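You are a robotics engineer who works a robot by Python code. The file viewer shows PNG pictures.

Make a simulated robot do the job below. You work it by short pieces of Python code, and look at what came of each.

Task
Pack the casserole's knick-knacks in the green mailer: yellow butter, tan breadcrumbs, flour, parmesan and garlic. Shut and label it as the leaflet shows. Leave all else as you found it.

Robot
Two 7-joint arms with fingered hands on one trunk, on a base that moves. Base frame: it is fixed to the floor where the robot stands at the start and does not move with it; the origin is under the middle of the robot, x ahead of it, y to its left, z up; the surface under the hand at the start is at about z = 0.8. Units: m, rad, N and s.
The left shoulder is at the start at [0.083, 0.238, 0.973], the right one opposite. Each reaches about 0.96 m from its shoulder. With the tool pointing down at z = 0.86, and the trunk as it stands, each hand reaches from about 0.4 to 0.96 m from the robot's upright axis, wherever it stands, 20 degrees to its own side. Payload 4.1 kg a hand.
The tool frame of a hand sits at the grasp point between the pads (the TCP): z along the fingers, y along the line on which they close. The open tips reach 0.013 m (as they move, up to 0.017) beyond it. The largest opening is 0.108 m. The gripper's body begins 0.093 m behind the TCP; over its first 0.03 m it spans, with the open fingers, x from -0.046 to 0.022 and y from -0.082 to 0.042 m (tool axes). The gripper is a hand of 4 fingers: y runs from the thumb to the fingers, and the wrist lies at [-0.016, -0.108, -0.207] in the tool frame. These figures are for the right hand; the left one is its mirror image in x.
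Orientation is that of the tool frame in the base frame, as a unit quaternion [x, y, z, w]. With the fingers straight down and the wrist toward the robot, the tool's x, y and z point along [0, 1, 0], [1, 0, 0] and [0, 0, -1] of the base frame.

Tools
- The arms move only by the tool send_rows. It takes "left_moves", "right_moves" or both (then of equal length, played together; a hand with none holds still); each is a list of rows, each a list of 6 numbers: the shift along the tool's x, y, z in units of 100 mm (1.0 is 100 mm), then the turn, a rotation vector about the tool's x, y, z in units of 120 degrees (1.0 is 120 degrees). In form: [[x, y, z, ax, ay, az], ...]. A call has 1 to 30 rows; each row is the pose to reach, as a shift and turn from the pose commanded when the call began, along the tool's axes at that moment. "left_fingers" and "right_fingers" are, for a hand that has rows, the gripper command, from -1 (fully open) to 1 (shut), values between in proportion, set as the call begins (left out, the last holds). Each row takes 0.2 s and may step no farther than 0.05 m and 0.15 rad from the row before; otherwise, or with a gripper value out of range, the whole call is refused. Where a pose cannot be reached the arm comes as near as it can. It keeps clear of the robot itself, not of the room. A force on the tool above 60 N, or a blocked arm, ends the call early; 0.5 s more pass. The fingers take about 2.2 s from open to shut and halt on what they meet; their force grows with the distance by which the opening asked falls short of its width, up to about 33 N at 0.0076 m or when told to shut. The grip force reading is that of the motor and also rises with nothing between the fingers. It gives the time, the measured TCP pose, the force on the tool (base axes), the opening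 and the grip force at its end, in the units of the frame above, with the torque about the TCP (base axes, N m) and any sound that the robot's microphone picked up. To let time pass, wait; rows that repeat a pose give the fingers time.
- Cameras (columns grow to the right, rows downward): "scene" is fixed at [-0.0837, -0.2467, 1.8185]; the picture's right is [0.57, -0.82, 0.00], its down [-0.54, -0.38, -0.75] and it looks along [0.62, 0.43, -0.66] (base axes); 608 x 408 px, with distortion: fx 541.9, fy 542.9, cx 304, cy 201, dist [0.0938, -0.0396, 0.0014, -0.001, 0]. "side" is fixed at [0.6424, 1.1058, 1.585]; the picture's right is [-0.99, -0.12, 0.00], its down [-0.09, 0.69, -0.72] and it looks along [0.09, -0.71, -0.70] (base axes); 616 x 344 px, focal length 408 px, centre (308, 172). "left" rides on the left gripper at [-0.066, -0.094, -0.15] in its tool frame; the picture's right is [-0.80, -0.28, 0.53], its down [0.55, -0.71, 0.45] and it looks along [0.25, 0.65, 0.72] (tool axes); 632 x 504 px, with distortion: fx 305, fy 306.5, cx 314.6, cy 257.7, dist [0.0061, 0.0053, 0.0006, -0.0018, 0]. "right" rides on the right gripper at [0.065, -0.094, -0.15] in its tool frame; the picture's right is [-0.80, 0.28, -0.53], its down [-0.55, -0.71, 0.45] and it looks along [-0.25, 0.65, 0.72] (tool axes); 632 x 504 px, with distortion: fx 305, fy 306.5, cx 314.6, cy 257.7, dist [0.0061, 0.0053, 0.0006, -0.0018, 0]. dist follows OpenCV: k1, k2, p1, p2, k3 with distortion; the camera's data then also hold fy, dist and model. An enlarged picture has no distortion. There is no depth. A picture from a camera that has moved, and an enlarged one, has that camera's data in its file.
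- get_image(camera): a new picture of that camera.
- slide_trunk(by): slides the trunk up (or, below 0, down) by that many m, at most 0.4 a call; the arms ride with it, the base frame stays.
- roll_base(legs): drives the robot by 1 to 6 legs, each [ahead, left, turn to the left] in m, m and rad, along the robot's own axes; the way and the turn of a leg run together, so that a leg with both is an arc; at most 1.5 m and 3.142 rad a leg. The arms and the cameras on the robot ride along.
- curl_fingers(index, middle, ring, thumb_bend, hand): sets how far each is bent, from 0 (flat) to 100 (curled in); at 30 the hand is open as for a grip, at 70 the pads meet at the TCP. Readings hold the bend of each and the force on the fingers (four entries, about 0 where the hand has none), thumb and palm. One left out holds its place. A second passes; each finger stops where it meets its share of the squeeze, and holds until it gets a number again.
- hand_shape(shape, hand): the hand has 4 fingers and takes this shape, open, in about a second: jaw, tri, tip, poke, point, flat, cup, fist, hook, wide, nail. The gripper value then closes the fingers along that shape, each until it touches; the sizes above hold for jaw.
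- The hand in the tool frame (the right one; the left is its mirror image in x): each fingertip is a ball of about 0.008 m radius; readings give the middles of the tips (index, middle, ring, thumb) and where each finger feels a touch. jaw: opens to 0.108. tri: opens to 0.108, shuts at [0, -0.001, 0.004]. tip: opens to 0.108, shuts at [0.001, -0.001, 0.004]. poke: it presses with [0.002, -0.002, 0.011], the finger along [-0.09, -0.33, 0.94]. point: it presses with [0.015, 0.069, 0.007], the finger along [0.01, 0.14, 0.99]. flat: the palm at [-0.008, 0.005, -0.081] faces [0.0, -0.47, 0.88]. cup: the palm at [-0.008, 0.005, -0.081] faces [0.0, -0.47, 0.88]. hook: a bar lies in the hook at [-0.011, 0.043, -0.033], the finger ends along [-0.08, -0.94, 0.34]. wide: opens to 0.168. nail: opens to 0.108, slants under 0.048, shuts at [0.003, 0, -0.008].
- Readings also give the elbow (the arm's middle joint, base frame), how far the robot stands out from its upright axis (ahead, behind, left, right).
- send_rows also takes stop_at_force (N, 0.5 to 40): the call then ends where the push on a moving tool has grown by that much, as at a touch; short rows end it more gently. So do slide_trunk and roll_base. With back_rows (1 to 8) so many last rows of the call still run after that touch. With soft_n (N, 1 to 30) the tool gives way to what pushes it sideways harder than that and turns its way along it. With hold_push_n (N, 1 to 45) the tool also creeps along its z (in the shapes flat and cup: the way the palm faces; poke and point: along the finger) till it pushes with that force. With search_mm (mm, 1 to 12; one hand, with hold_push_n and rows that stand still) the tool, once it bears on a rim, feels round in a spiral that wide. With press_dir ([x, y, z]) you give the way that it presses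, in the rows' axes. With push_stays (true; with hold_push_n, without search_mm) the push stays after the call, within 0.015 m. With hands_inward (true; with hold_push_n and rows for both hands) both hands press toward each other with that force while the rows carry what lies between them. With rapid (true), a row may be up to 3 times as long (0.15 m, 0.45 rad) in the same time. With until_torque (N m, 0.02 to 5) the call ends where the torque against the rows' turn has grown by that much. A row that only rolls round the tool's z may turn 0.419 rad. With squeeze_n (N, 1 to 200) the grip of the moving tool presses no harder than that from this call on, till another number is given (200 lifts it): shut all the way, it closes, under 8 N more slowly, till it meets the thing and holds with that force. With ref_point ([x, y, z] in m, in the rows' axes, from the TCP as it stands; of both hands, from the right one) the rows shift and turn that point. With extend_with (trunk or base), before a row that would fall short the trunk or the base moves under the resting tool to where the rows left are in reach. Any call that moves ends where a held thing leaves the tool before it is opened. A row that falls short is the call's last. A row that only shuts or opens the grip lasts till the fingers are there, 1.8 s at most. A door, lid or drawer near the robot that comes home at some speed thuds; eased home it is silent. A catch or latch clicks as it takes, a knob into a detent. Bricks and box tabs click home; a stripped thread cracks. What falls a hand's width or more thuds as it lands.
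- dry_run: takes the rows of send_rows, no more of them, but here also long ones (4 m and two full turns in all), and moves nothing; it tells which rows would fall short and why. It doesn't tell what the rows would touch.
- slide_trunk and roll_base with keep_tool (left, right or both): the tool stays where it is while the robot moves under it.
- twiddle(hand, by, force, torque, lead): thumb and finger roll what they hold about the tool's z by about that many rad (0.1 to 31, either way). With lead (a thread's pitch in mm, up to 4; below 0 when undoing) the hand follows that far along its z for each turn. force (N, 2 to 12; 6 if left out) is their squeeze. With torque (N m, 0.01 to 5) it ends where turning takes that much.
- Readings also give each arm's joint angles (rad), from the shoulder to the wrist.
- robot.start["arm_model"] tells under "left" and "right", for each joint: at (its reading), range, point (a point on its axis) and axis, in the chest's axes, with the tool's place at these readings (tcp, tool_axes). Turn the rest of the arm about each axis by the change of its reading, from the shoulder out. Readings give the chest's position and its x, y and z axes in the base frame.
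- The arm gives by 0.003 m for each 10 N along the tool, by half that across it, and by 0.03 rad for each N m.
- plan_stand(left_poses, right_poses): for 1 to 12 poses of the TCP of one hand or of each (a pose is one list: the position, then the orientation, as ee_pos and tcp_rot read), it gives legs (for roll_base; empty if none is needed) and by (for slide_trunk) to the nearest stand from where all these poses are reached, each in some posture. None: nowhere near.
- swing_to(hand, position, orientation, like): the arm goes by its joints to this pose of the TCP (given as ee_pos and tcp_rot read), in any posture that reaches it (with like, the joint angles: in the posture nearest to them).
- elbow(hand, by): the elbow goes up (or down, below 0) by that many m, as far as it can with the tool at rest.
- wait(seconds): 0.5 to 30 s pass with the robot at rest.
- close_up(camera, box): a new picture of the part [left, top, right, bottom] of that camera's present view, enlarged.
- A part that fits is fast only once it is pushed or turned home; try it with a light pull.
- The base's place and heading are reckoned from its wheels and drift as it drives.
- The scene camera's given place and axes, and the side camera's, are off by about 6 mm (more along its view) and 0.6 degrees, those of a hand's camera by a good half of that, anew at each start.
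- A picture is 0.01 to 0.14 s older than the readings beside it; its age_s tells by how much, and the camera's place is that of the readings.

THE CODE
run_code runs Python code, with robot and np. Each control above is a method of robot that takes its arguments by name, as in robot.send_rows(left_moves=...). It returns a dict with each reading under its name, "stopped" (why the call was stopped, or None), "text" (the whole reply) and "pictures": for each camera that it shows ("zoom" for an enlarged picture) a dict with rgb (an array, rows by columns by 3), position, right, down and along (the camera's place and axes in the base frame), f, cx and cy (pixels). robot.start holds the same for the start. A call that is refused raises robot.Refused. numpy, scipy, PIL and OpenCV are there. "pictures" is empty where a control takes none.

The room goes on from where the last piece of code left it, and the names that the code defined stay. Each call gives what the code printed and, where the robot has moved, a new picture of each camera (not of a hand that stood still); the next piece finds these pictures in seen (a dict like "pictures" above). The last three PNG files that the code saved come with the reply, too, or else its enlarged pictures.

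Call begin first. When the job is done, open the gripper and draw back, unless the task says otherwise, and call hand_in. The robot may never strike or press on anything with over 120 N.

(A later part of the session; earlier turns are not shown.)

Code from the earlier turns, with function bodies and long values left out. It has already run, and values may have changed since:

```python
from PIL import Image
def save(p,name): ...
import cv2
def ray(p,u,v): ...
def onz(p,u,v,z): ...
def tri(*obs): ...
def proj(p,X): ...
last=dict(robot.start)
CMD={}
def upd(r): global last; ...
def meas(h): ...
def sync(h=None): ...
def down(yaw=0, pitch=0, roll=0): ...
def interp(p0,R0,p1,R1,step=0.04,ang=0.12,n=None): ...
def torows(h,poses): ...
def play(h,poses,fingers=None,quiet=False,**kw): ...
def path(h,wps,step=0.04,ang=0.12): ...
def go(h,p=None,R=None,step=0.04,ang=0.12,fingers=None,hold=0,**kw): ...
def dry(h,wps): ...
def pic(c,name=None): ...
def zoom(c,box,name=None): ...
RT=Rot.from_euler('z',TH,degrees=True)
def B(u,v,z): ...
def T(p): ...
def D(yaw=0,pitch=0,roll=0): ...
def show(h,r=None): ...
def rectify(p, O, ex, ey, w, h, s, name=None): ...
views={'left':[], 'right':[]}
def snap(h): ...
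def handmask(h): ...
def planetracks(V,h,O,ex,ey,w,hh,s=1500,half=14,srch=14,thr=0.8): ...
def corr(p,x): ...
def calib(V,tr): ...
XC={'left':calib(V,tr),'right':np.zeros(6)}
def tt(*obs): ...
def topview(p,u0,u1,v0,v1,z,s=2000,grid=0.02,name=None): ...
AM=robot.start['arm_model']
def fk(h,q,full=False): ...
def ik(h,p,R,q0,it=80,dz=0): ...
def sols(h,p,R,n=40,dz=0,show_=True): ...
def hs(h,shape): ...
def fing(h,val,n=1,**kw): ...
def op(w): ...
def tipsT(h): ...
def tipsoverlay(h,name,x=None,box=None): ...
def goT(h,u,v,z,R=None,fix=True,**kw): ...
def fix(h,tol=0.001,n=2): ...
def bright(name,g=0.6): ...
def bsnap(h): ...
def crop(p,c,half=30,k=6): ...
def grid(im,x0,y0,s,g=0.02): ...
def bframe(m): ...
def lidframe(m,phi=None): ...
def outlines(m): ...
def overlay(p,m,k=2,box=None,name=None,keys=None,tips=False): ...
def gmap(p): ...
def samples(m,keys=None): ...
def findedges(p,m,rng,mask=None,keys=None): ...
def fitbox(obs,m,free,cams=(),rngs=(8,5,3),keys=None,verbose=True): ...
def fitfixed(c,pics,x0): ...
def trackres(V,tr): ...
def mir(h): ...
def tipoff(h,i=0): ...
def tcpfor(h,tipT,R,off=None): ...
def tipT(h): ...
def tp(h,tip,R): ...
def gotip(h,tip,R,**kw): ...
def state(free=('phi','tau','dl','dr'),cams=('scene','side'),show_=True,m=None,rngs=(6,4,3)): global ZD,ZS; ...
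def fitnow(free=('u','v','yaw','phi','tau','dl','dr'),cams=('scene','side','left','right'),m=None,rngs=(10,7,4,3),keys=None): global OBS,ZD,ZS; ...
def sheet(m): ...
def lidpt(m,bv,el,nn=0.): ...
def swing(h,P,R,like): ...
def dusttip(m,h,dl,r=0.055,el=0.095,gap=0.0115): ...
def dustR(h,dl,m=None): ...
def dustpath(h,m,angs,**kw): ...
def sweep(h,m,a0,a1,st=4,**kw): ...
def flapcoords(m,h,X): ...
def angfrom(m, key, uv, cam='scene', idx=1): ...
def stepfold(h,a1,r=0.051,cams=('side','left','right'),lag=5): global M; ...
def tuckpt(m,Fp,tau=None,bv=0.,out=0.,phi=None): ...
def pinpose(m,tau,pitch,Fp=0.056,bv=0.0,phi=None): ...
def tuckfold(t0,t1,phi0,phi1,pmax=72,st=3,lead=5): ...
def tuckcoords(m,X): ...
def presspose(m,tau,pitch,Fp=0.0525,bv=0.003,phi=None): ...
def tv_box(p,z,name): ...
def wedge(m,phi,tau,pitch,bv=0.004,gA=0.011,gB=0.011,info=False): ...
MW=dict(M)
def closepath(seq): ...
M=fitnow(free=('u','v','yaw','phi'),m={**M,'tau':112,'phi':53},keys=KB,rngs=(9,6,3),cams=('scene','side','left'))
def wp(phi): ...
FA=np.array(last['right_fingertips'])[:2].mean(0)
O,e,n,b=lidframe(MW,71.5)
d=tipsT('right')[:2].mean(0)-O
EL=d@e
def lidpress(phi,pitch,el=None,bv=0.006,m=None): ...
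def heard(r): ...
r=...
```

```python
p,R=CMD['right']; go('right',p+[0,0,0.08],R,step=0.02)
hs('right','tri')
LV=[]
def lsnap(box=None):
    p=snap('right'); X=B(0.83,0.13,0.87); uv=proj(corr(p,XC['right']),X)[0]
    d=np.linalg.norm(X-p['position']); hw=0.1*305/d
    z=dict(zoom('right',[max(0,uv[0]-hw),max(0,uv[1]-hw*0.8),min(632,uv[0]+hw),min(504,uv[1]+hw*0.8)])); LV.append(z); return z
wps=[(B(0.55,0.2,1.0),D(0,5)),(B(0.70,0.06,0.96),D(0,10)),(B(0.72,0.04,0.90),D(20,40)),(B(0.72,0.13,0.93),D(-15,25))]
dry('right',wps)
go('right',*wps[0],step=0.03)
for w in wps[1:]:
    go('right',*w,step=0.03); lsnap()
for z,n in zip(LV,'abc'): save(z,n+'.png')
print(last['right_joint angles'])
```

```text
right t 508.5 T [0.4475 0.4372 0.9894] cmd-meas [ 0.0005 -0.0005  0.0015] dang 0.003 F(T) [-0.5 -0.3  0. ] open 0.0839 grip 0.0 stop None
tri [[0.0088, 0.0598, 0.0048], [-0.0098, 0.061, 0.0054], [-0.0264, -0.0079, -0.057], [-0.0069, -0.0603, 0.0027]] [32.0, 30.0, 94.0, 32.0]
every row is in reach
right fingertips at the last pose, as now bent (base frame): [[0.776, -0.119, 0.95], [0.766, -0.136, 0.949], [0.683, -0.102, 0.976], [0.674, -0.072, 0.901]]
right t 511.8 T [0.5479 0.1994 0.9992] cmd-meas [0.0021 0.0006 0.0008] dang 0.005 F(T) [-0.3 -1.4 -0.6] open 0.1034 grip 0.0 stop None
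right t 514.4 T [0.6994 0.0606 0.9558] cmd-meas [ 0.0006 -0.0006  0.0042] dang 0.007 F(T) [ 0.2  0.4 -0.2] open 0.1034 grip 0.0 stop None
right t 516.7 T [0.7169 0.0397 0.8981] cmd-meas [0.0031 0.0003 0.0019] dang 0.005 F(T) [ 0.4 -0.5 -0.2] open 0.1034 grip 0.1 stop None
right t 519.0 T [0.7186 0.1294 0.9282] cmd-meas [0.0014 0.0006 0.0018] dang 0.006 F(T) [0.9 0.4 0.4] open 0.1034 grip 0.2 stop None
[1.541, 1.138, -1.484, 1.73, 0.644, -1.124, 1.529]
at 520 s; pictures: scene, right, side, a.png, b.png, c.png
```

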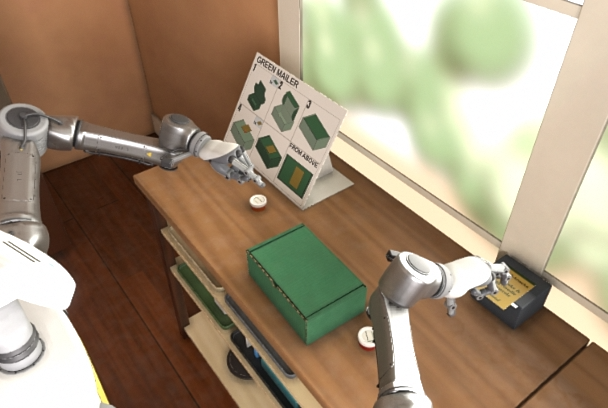

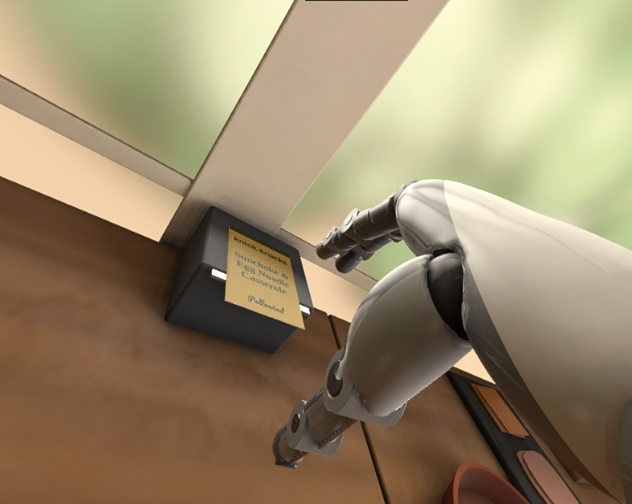

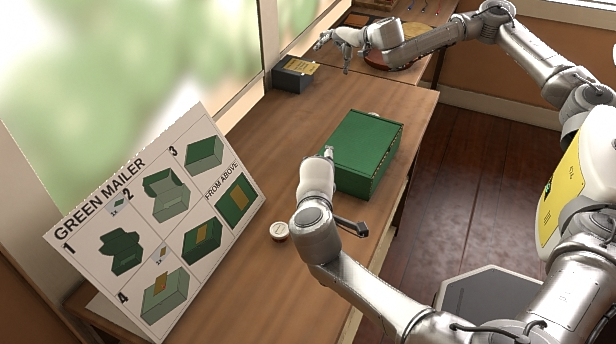

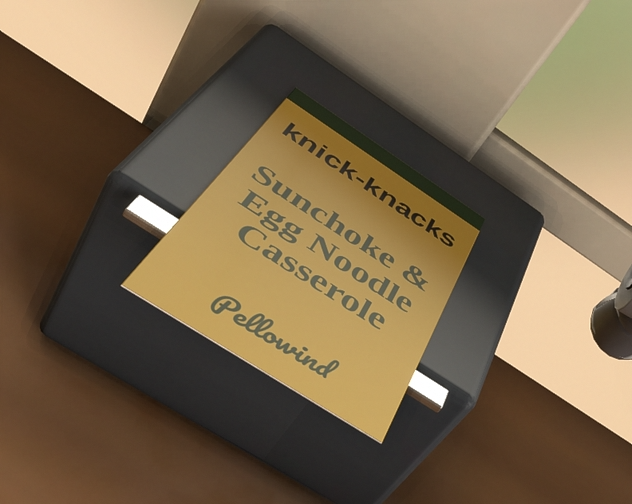

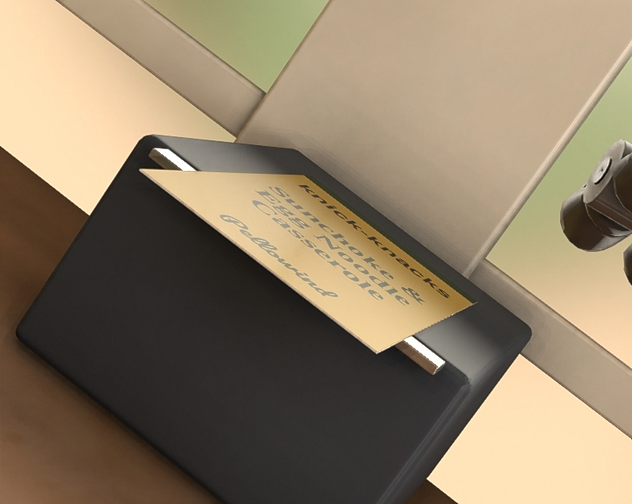

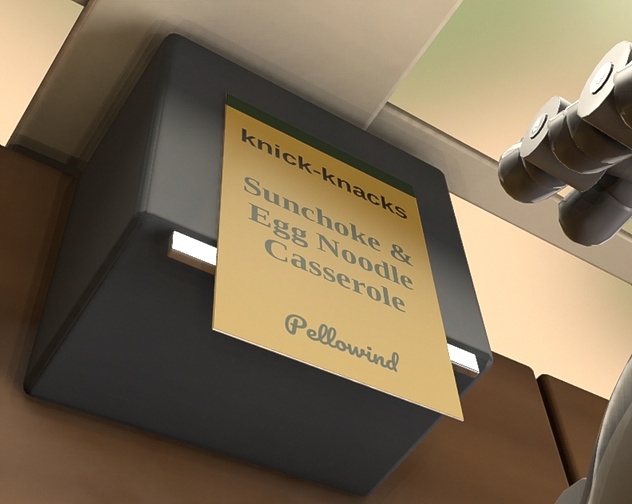

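```python
Z=[corr(z,XC['right']) for z in LV]
LFL=tt((Z[0],121,287),(Z[1],138,169),(Z[2],213,330)); LFR=tt((Z[0],383,443),(Z[1],378,353),(Z[2],464,421))
LBL=tt((Z[0],293,87),(Z[2],226,94)); LBR=tt((Z[0],485,217),(Z[1],478,302),(Z[2],412,184))
print(LFL,LFR,LBL,LBR,sep='\n')
print('bar L',tt((Z[0],124,211),(Z[1],150,153),(Z[2],169,250)),'bar R',tt((Z[0],443,406),(Z[1],437,370),(Z[2],479,372)))
print('body front top L',tt((Z[0],112,172),(Z[1],147,135),(Z[2],139,211)),'bot',tt((Z[0],41,331),(Z[1],16,336),(Z[2],24,394)))
print(np.linalg.norm(LFL[0]-LFR[0]),np.linalg.norm(LFR[0]-LBR[0]))
M['phi']=90; M['tau']=90; M['dl']=M['dr']=95
M=fitnow(free=('u','v','yaw'),keys=['top','bot','v0','v1','v2','v3'],rngs=(6,4,3),cams=('scene','side','left'))
```

```text
(array([0.7738, 0.1644, 0.8749]), array([0.4, 0.3, 0.2]))
(array([0.7749, 0.0878, 0.8752]), array([0.1, 0.2, 0.2]))
(array([0.8871, 0.1659, 0.8756]), array([0.1, 0.1]))
(array([0.8912, 0.0888, 0.8749]), array([0.3, 0.3, 0.1]))
bar L (array([0.7998, 0.1769, 0.8723]), array([0.5, 0.2, 0.4])) bar R (array([0.8004, 0.0761, 0.8736]), array([0.1, 0.3, 0.2]))
body front top L (array([0.8102, 0.1861, 0.8725]), array([0.8, 0.6, 0.4])) bot (array([0.8088, 0.1849, 0.7997]), array([0.3, 0.8, 0.4]))
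0.07656007011996371 0.11633362493460402
n [33, 17, 34] rms 1.00 {'u': 0.582, 'v': 0.424, 'yaw': -1.8135}
at 520 s; pictures: s.png
```

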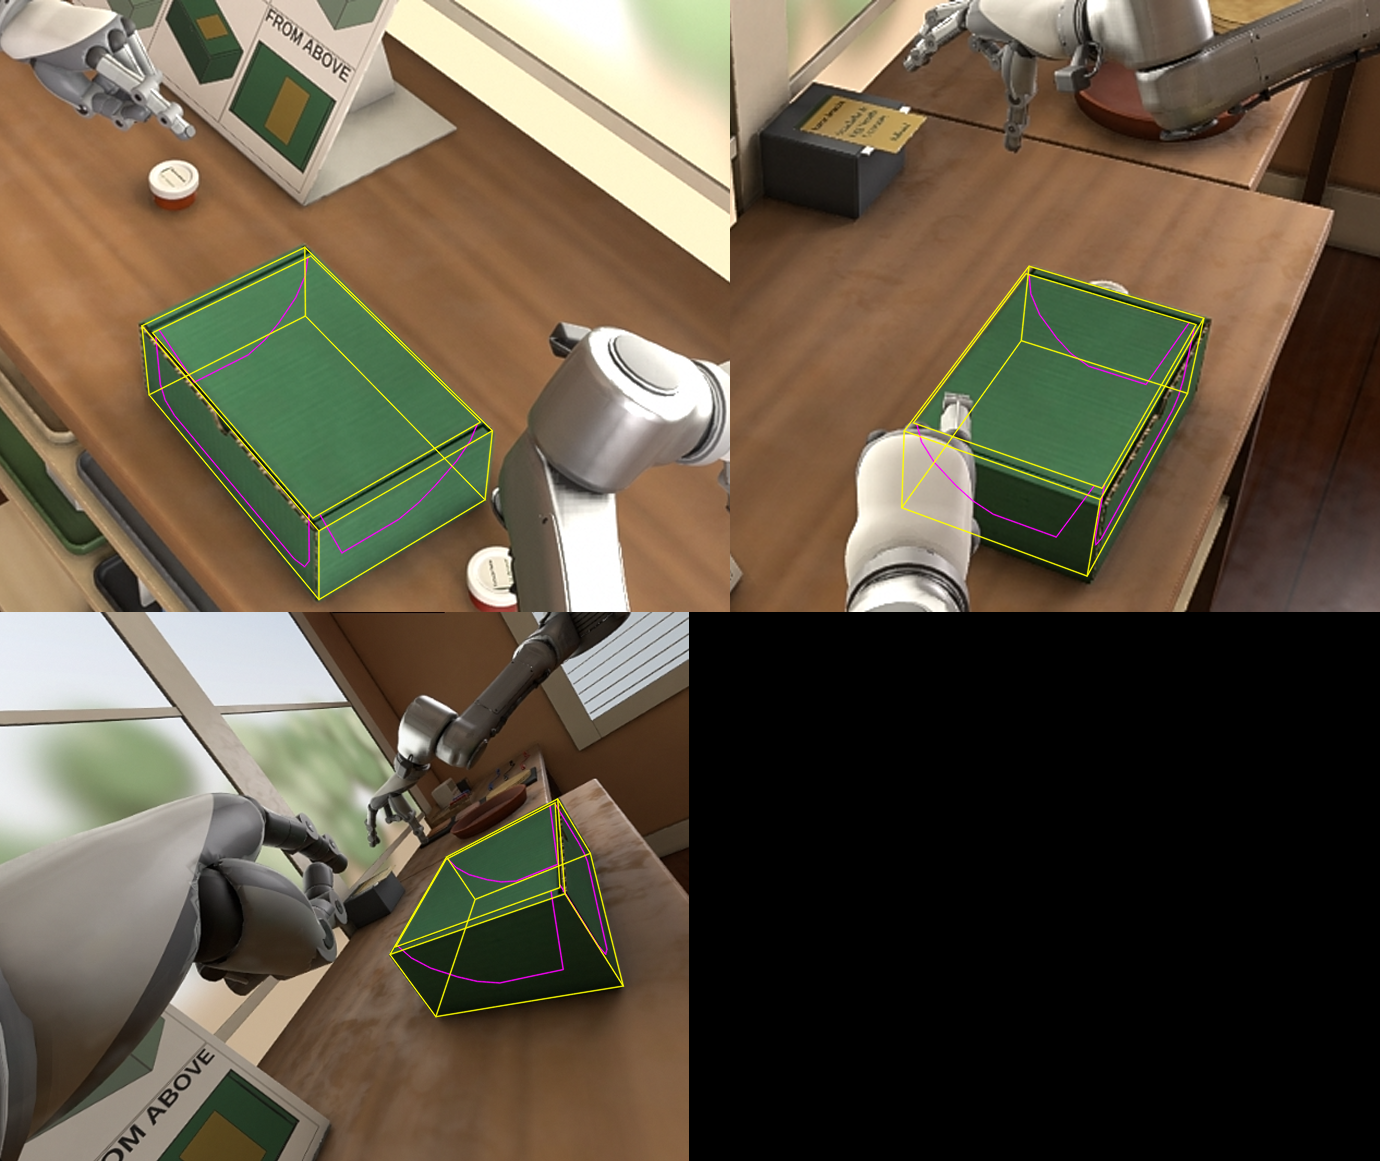

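```python
RLB=D(0.5,55); PINC=np.array([0.0,-0.0005,0.0035])
def pinchpose(X,R): return (B(*X)-R.apply(PINC),R)
XL=np.array([0.788,0.1262,0.875])
dry('right',[pinchpose(XL+[-0.06,0,0.04],RLB),pinchpose(XL+[-0.05,0,0],RLB),pinchpose(XL,RLB)])
fing('right',op(0.03),6)
go('right',*pinchpose(XL+[-0.06,0,0.04],RLB),step=0.02)
go('right',*pinchpose(XL+[-0.05,0,0.0],RLB),step=0.008,stop_at_force=5); fix('right')
print(tipsT('right'),last['right_joint angles'],T(last['right_elbow']))
zoom('side',[260,0,460,130],'a.png')
```

```text
every row is in reach
right fingertips at the last pose, as now bent (base frame): [[0.824, -0.123, 0.923], [0.819, -0.141, 0.924], [0.725, -0.129, 0.903], [0.751, -0.116, 0.824]]
right t 522.5 T [0.7188 0.1298 0.928 ] cmd-meas [0.0012 0.0002 0.002 ] dang 0.006 F(T) [-0.3  0.2  0.1] open 0.0292 grip 0.1 stop None
  tips [[0.0102, 0.023, 0.0049], [-0.0087, 0.024, 0.0045], [-0.0265, -0.0075, -0.0594], [-0.0006, -0.0231, 0.0026]] bend [59.0, 59.0, 95.0, 59.0] ff [0.0, 0.0, 0.0, 0.0, 0.1, 0.0]
right t 524.0 T [0.7246 0.1266 0.9146] cmd-meas [ 0.0008 -0.0004  0.0028] dang 0.008 F(T) [0.7 0.8 1.5] open 0.0292 grip 0.0 stop None
right t 526.7 T [0.7347 0.126  0.8753] cmd-meas [0.0007 0.0001 0.0021] dang 0.009 F(T) [ 0.2 -1.3  0.3] open 0.0292 grip 0.0 stop None
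right t 527.8 T [0.7359 0.1262 0.8761] cmd-meas [-0.0004 -0.      0.0013] dang 0.006 F(T) [ 0.6 -0.5  0.7] open 0.0292 grip 0.1 stop None
[[0.7529 0.1366 0.8922]
 [0.7526 0.1163 0.8927]
 [0.683  0.0992 0.9038]
 [0.7248 0.1254 0.8556]] [1.112, 1.154, -1.342, 1.6, -0.483, -0.752, 2.082] [ 0.2396 -0.0997  0.9542]
at 528 s; pictures: scene, right, side, a.png
```

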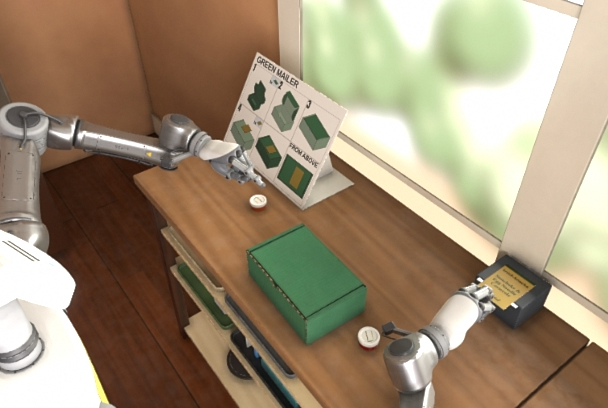

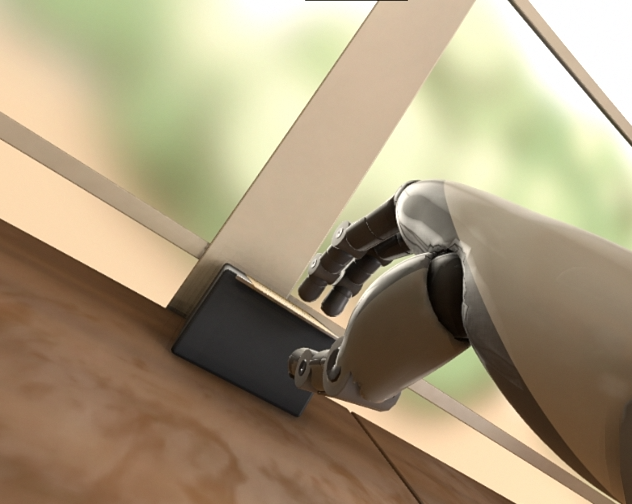

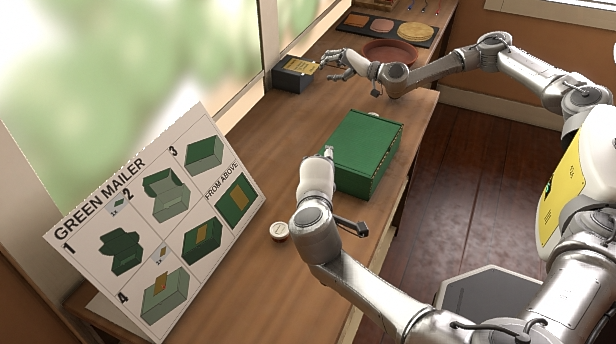

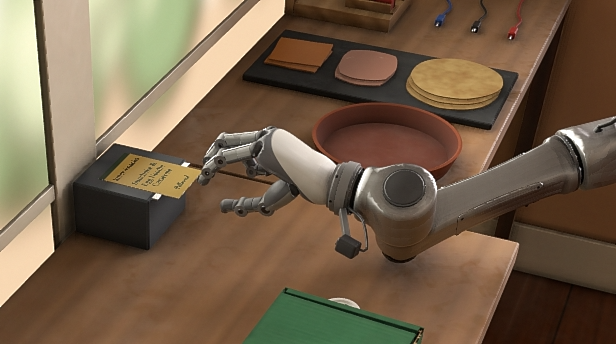

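```python
go('right',*pinchpose(XL+[0,0,0.001],RLB),step=0.005,stop_at_force=3); print(tipsT('right'))
zoom('side',[265,35,365,105],'a.png')
r=fing('right',1.0,7,squeeze_n=7); print(tipsT('right'),heard(r))
zoom('side',[265,35,365,105],'b.png'); zoom('right',[220,240,400,400],'c.png')
```

```text
right t 530.5 T [0.7839 0.126  0.8794] cmd-meas [ 0.0015  0.0002 -0.001 ] dang 0.006 F(T) [-0.4  0.7  0.3] open 0.0292 grip 0.0 stop None
[[0.8009 0.1364 0.8955]
 [0.8006 0.1161 0.896 ]
 [0.7311 0.099  0.9071]
 [0.7729 0.1252 0.8589]]
right t 533.4 T [0.7837 0.1261 0.8798] cmd-meas [ 0.0018  0.0001 -0.0014] dang 0.010 F(T) [-0.8 -1.2  1.2] open 0.0015 grip 7.0 stop None
  tips [[0.0093, 0.0065, 0.0042], [-0.0088, 0.0083, 0.0046], [-0.0276, -0.0051, -0.071], [0.0006, -0.0114, 0.0038]] bend [70.0, 70.0, 100.0, 68.0] ff [5.1, 3.9, 0.0, 0.0, 7.7, 0.1]
[[0.7907 0.1355 0.8828]
 [0.7922 0.1174 0.884 ]
 [0.7225 0.0978 0.9157]
 [0.7804 0.1267 0.8682]] []
at 533 s; pictures: scene, right, side, a.png, b.png, c.png
```

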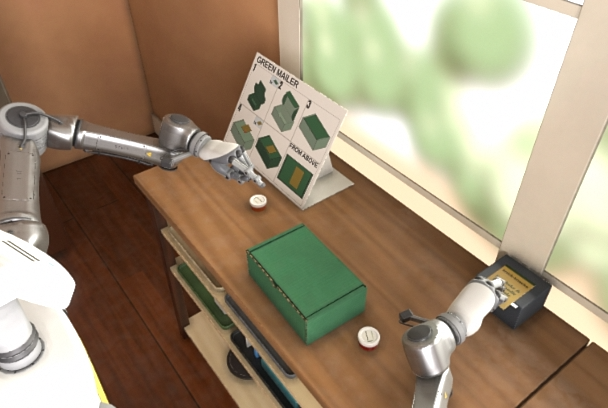

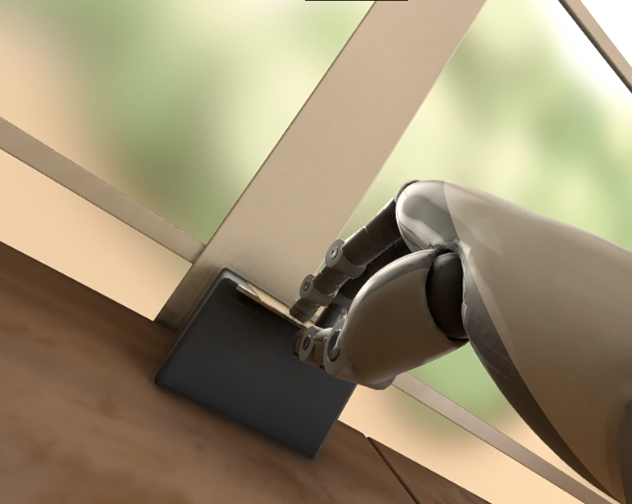

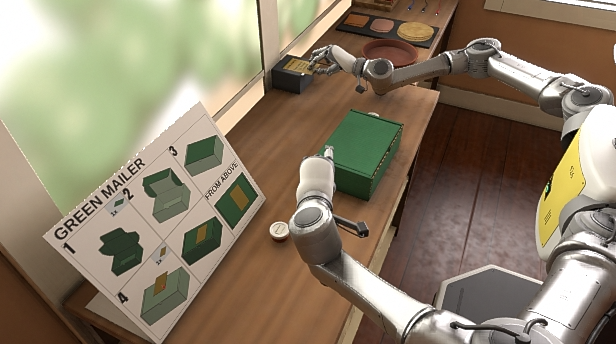

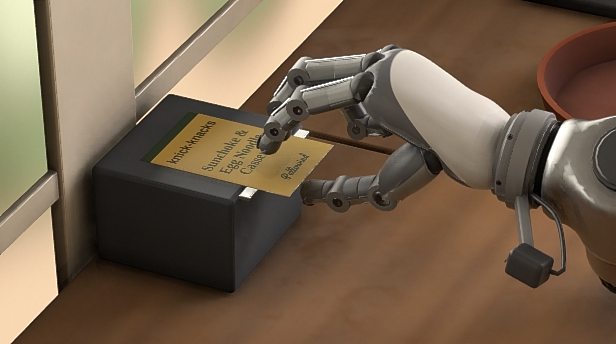

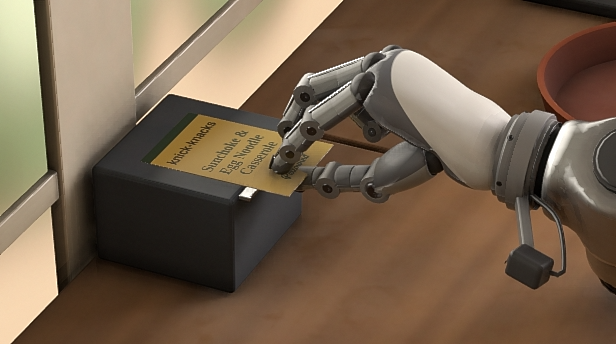

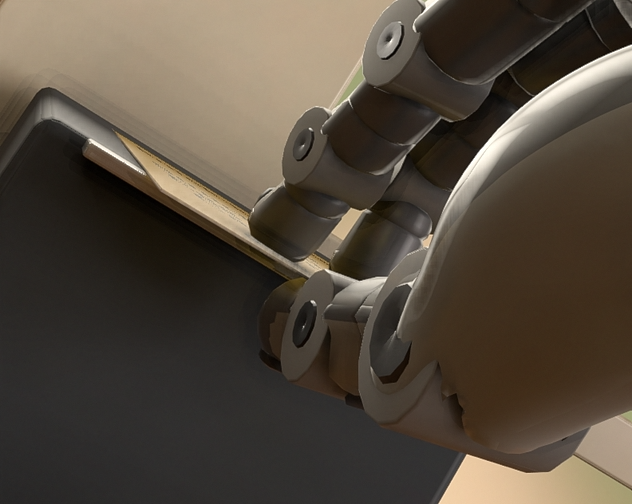

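```python
p0,R=CMD['right']
for dz,du in((0.005,0),(0.012,-0.001)):
    r=go('right',p0+B(du,0,dz),R,step=0.002,hold=2); print(last['right_finger forces'],heard(r))
zoom('side',[265,35,365,105],'b.png'); zoom('right',[180,220,400,400],'c.png')
```

```text
right t 534.9 T [0.7848 0.1267 0.8838] cmd-meas [ 0.0006 -0.0005 -0.0004] dang 0.007 F(T) [0.7 0.5 1.3] open 0.0012 grip 7.5 stop None
[5.2, 2.6, 0.0, 0.0, 6.7, 0.0] []
right t 536.6 T [0.7844 0.1268 0.891 ] cmd-meas [ 0.     -0.0006 -0.0006] dang 0.007 F(T) [ 0.4 -0.4  1. ] open 0.0 grip 7.2 stop None
[5.3, 1.4, 0.0, 0.0, 5.7, 0.0] []
at 537 s; pictures: scene, right, side, b.png, c.png
```

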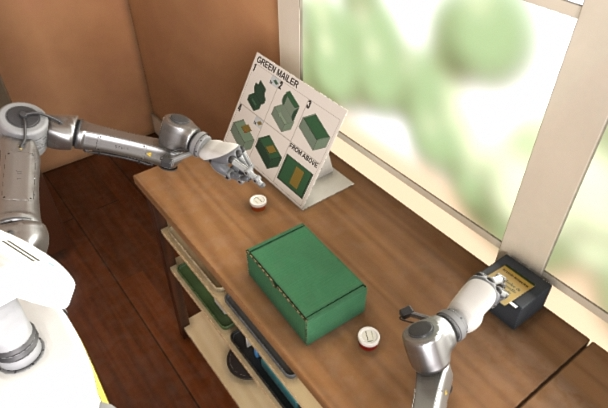

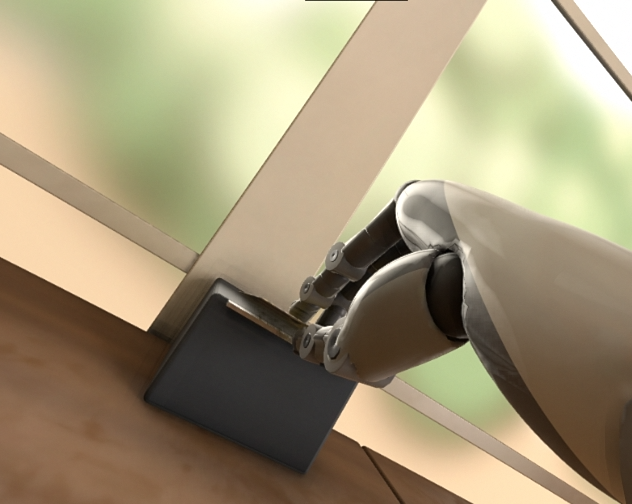

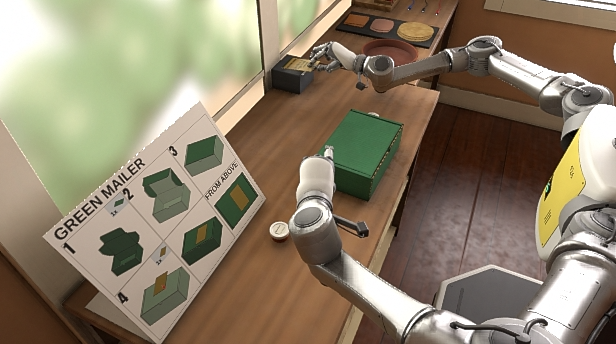

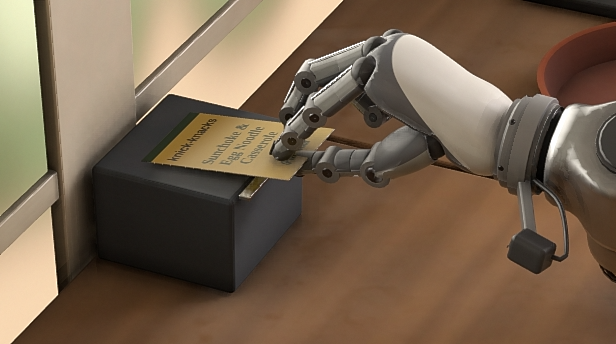

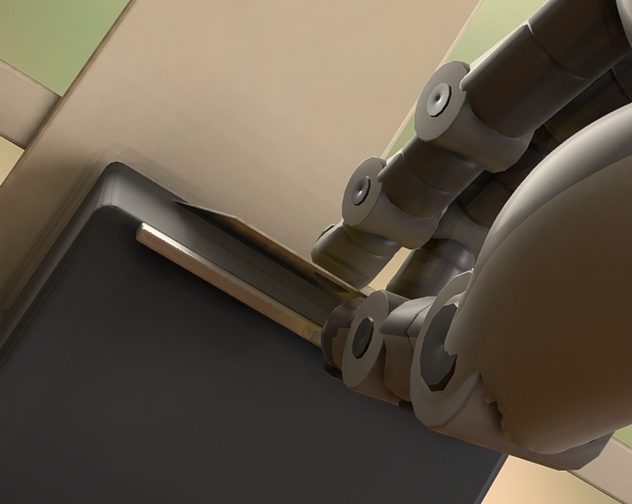

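```python
for dz,du in((0.03,0.002),(0.05,0.004),(0.085,0.0)):
    r=go('right',p0+B(du,0,dz),R,step=0.004,hold=2); print(last['right_finger forces'],heard(r))
    zoom('side',[255,15,375,105],{0.03:'a.png',0.05:'b.png',0.085:'c.png'}[dz])
```

```text
right t 538.5 T [0.7864 0.1264 0.9089] cmd-meas [ 0.001  -0.0003 -0.0005] dang 0.006 F(T) [0.2 0.3 0.3] open 0.0 grip 6.8 stop None
[3.7, 1.4, 0.0, 0.1, 4.8, 0.0] []
right t 540.6 T [0.7907 0.1261 0.9287] cmd-meas [-0.0013  0.     -0.0003] dang 0.006 F(T) [-0.9  0.9  1. ] open 0.0 grip 7.0 stop None
[3.6, 1.8, 0.0, 0.0, 5.2, 0.0] []
right t 543.3 T [0.7844 0.1255 0.963 ] cmd-meas [0.001  0.0007 0.0004] dang 0.005 F(T) [ 0.2 -0.5  0.6] open 0.0 grip 6.9 stop None
[3.3, 2.0, 0.0, 0.0, 5.1, 0.0] []
at 543 s; pictures: scene, right, side, a.png, b.png, c.png
```

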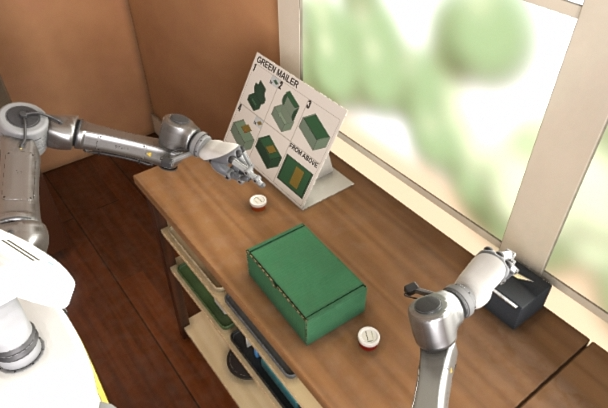

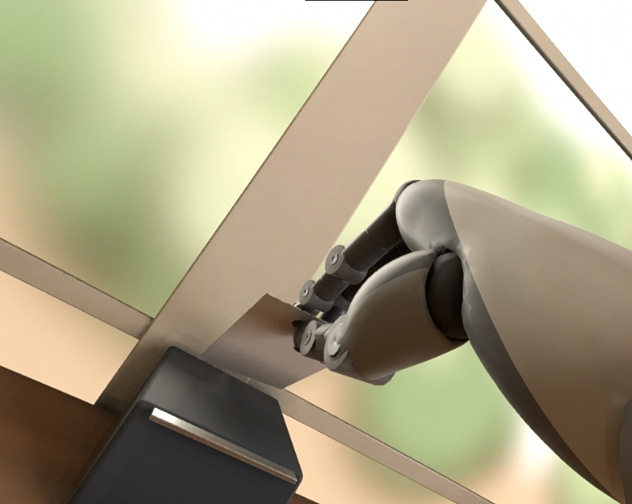

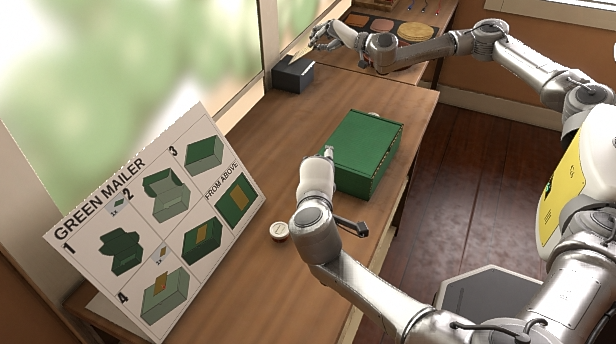

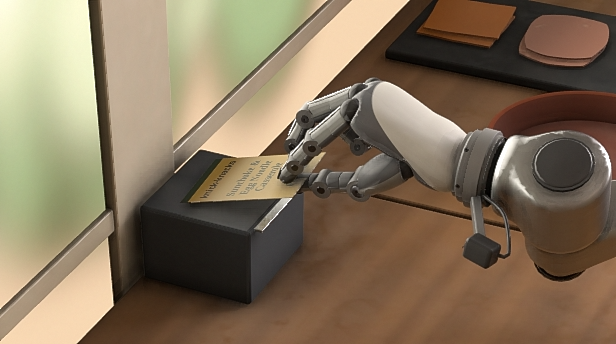

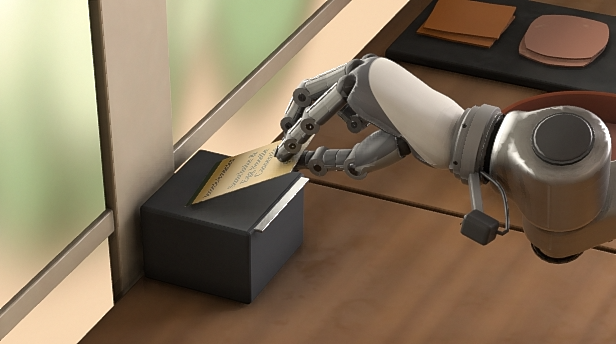

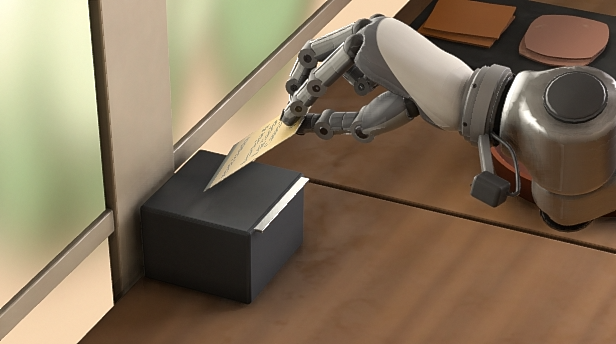

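```python
go('right',B(0.70,0.13,1.02),D(0.5,52),step=0.012)
cands=[(B(0.36,0.92,1.1),D(-110,20,-25)),(B(0.3,0.92,1.1),D(-120,15,-20)),(B(0.3,0.9,1.1),D(-100,10,-40))]
for c_ in cands: dry('left',[(B(0.45,0.8,1.05),D(-80,35)),c_])
```

```text
right t 545.8 T [0.7007 0.1302 1.0193] cmd-meas [-0.0007 -0.0002  0.0007] dang 0.003 F(T) [-0.3 -0.6 -0.1] open 0.0 grip 7.4 stop None
left hand would fall short: row 2 (row 2: joint 6 at its end (1 is at the shoulder); short by 0.065 m and 0.314 rad; the last pose is in reach with the trunk moved by 0.25 m; with extend_with the robot looks for a place from which the rows are in reach)
left fingertips at the last pose, as now bent (base frame): [[0.582, 0.718, 1.126], [0.667, 0.767, 1.144], [0.683, 0.76, 1.143], [0.615, 0.744, 1.139]]
left hand would fall short: row 2 (row 2: joint 6 at its end (1 is at the shoulder); short by 0.084 m and 0.384 rad; the last pose is in reach with the trunk moved by 0.15 m; with extend_with the robot looks for a place from which the rows are in reach)
left fingertips at the last pose, as now bent (base frame): [[0.513, 0.747, 1.121], [0.604, 0.777, 1.149], [0.618, 0.767, 1.15], [0.549, 0.765, 1.138]]
left hand would fall short: row 2 (row 2: joint 6 at its end (1 is at the shoulder); short by 0.066 m and 0.332 rad; the last pose is in reach with the trunk moved by 0.15 m; with extend_with the robot looks for a place from which the rows are in reach)
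left fingertips at the last pose, as now bent (base frame): [[0.526, 0.709, 1.118], [0.61, 0.76, 1.137], [0.626, 0.755, 1.132], [0.559, 0.733, 1.133]]
at 546 s; pictures: scene, right, side
```

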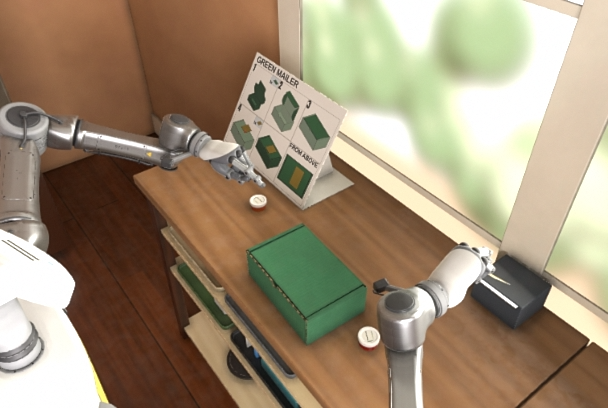

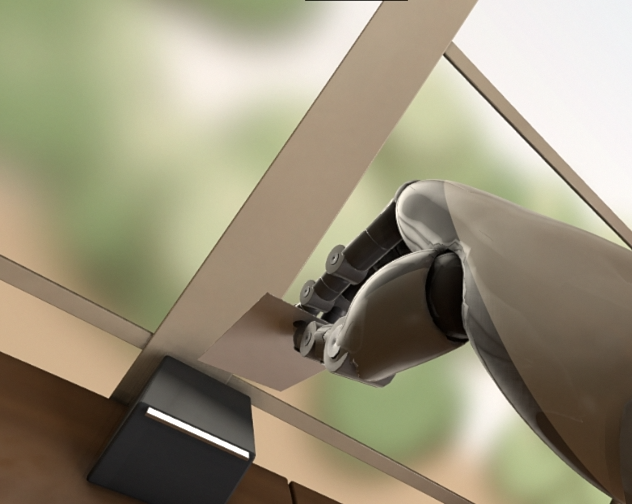

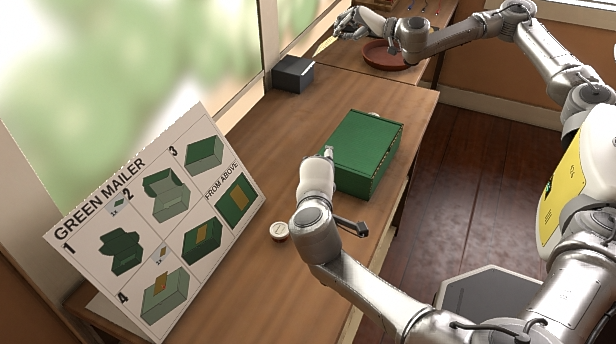

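```python
def camat(h,P,R):
    s=mir(h); q=dict(views[h][0])
    q['position']=P+R.apply([0.065*s,-0.094,-0.15]); q['right']=R.apply([-0.80,0.28*s,-0.53*s]); q['down']=R.apply([-0.55*s,-0.71,0.45]); q['along']=R.apply([-0.25*s,0.65,0.72]); return q
tg=RT.apply([[-0.55,0.75,0],[-0.65,0.45,0]]); best=[]
for u in(0.1,0.2,0.3):
  for v in(0.9,1.0):
    for yaw in(-80,-95,-110):
      for pit in(10,25,40):
        for rol in(0,-15,-30):
            P=B(u,v,1.0);R=D(yaw,pit,rol); uv=proj(camat('left',P,R),tg)
            if (uv[:,0]<600).all() and (uv[:,0]>380).all() and (uv[:,1]>20).all() and (uv[:,1]<480).all():
                q,ok=ik('left',P,R,last['left_joint angles'],it=40)
                if ok:
                    lo,hi=np.array(AM['left']['range']).T; best.append((np.minimum(q-lo,hi-q).min(),u,v,yaw,pit,rol,uv.round().tolist()))
for b_ in sorted(best,reverse=True)[:6]: print(b_)
```

```text
(np.float64(0.030000000000000027), 0.3, 0.9, -110, 10, -15, [[582.0, 306.0], [518.0, 253.0]])
(np.float64(0.030000000000000027), 0.2, 0.9, -110, 10, -15, [[564.0, 323.0], [502.0, 266.0]])
(np.float64(0.030000000000000027), 0.1, 1.0, -95, 10, -15, [[578.0, 348.0], [531.0, 277.0]])
(np.float64(0.030000000000000027), 0.1, 1.0, -110, 10, 0, [[593.0, 267.0], [521.0, 218.0]])
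(np.float64(0.030000000000000027), 0.1, 0.9, -95, 10, -30, [[515.0, 422.0], [480.0, 341.0]])
(np.float64(0.030000000000000027), 0.1, 0.9, -110, 10, -15, [[544.0, 341.0], [485.0, 280.0]])
at 546 s; pictures: none, as the robot has not moved
```

```python
go('left',B(0.45,0.78,1.06),D(-70,38),step=0.03)
go('left',B(0.42,0.86,1.15),D(-65,35),step=0.03)
P=B(0.40,0.85,1.13); R=D(-70,5)
q,ok=ik('left',P,R,[1.4,1.4,-0.8,1.8,2.0,-1.4,-0.3]); print(q,ok)
swing('left',P,R,[float(a) for a in q])
r=dry('left',[(B(0.25,0.85,1.05),D(-105,0,-10))])
if 'every row' in r['text']: go('left',B(0.25,0.85,1.05),D(-105,0,-10),step=0.03)
p=pic('left'); im=np.ascontiguousarray(p['rgb']).copy()
th=np.linspace(0,2*np.pi,60); ring=np.c_[-0.105-0.18+0.32*np.cos(th),0.423+0.32*np.sin(th),0*th]
cv2.polylines(im,[proj(p,RT.apply(ring)).astype(np.int32)],True,(255,255,0),1); Image.fromarray(im).save('a.png')
```

```text
left t 547.5 T [0.4496 0.7805 1.0592] cmd-meas [ 0.0004 -0.0005  0.0008] dang 0.008 F(T) [0.4 0.  0.1] open 0.1038 grip 0.0 stop None
left t 549.0 T [0.4214 0.8583 1.151 ] cmd-meas [-0.0014  0.0017 -0.001 ] dang 0.007 F(T) [-0.4 -0.3 -0.2] open 0.1038 grip 0.1 stop None
[ 1.4726  1.6127 -0.6266  1.5179  2.3835 -1.734  -0.5447] True
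left t 553.4 T [0.4    0.8494 1.1303] cmd-meas [0. 0. 0.] dang 0.000 F(T) [-1.2 -0.5 -0.7] open 0.1038 grip 0.1 stop None
   q [1.473, 1.614, -0.614, 1.524, 2.388, -1.74, -0.538] elbow [0.1038 1.004  1.1125]
every row is in reach
left fingertips at the last pose, as now bent (base frame): [[0.449, 0.685, 1.052], [0.52, 0.728, 1.108], [0.536, 0.721, 1.112], [0.475, 0.708, 1.08]]
left t 555.0 T [0.2507 0.8482 1.0509] cmd-meas [-0.0007  0.0018 -0.0009] dang 0.005 F(T) [ 0.8 -0.7 -0.1] open 0.1038 grip 0.1 stop None
at 555 s; pictures: scene, left, side, a.png
```

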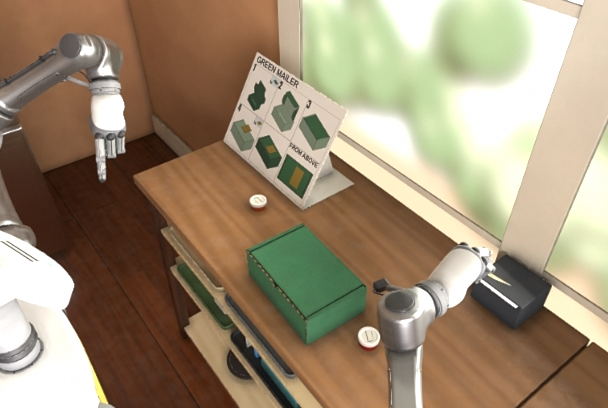

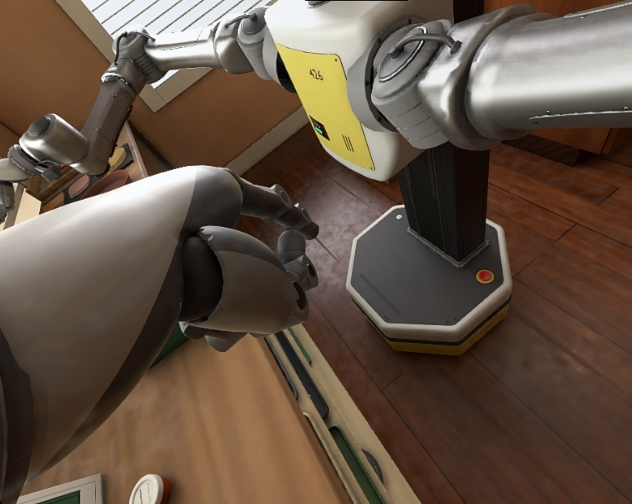

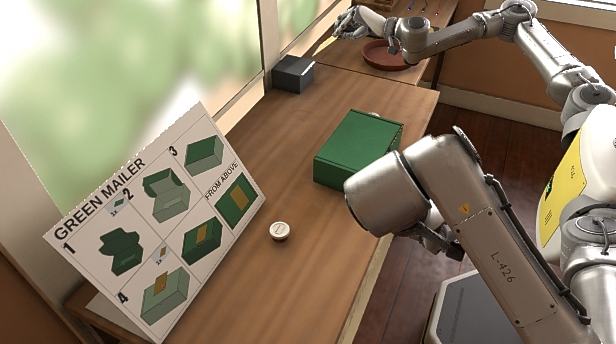

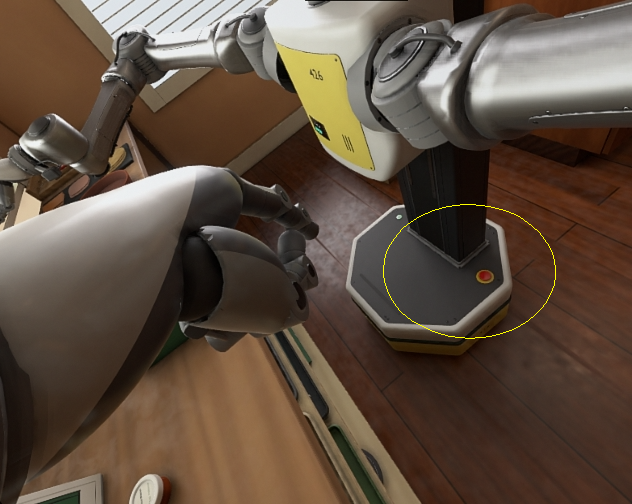

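```python
print(XC)
p=pic('scene','a.png'); p=pic('right','b.png'); p=pic('side','c.png')
```

```text
{'left': array([-0.0018,  0.002 ,  0.0027, -0.0026,  0.0006, -0.0012]), 'right': array([-0.0044, -0.0025,  0.002 ,  0.0031,  0.0101,  0.0008]), 'scene': array([-0.0021, -0.0026,  0.0124,  0.0059, -0.0087, -0.0019]), 'side': array([-0.01  ,  0.0125, -0.0241,  0.0045,  0.0057, -0.0153])}
at 555 s; pictures: a.png, b.png, c.png
```

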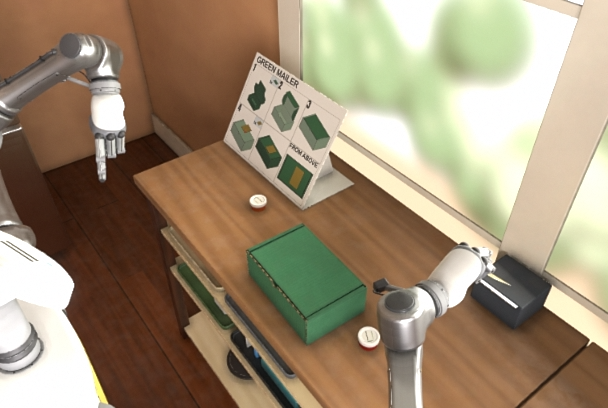

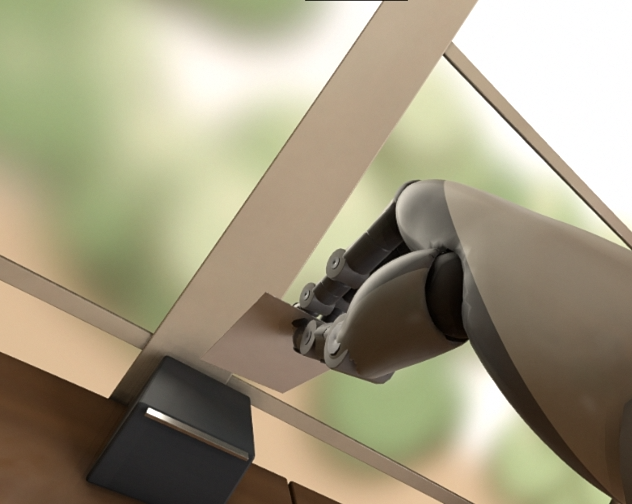

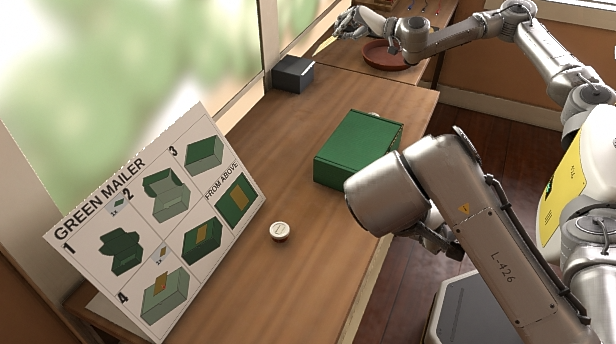

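```python
z=zoom('side',[120,140,280,344],'a.png'); z2=zoom('scene',[215,45,355,215],'b.png'); z3=zoom('scene',[265,135,330,205],'c.png')
```

```text
at 555 s; pictures: a.png, b.png, c.png
```

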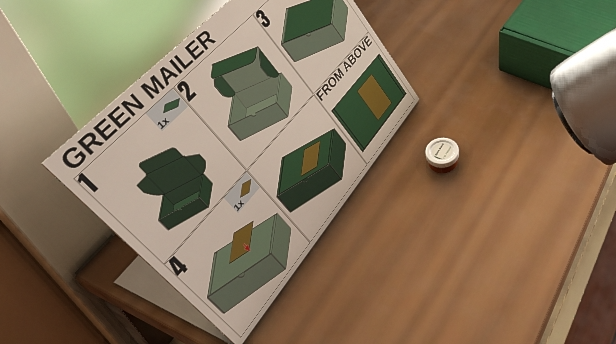

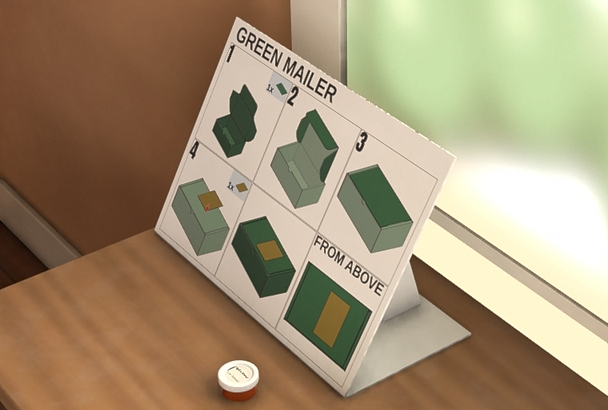

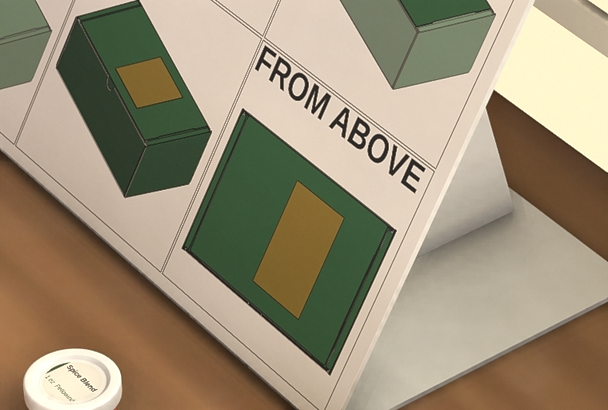

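```python
src=np.float32([[244,109],[396,229],[332,374],[183,247]]); dst=np.float32([[0,0],[247,0],[247,161],[0,161]])
H=cv2.getPerspectiveTransform(src,dst)
L=cv2.perspectiveTransform(np.float32([[[299,181],[343,217],[299,318],[254,282],[249,303]]]),H)[0]; print(L, L[:4].mean(0))
S=np.array([[4,0,40],[0,4,40],[0,0,1.]])
Image.fromarray(cv2.warpPerspective(np.ascontiguousarray(z3['rgb']),S@H,(1068,724))).save('a.png')
# stands
Rr=D(-1.9,48)
poses=[]
for (u,z,pt) in [(0.456,0.96,48),(0.456,0.895,48),(0.456,0.895,55),(0.42,0.895,55),(0.40,0.93,55)]:
    P,R=pinchpose((u,0.407,z),D(-1.9,pt)); poses.append(list(P)+list(R.as_quat()))
r=robot.plan_stand(right_poses=poses); print(r['text'])
```

```text
[[107.5557  24.2102]
 [179.1936  24.9216]
 [179.8983 138.2137]
 [107.0913 139.8343]
 [112.2733 160.7887]] [143.4347  81.7949]
legs: []
by: 0.0
at 555 s; pictures: scene, side, a.png
```

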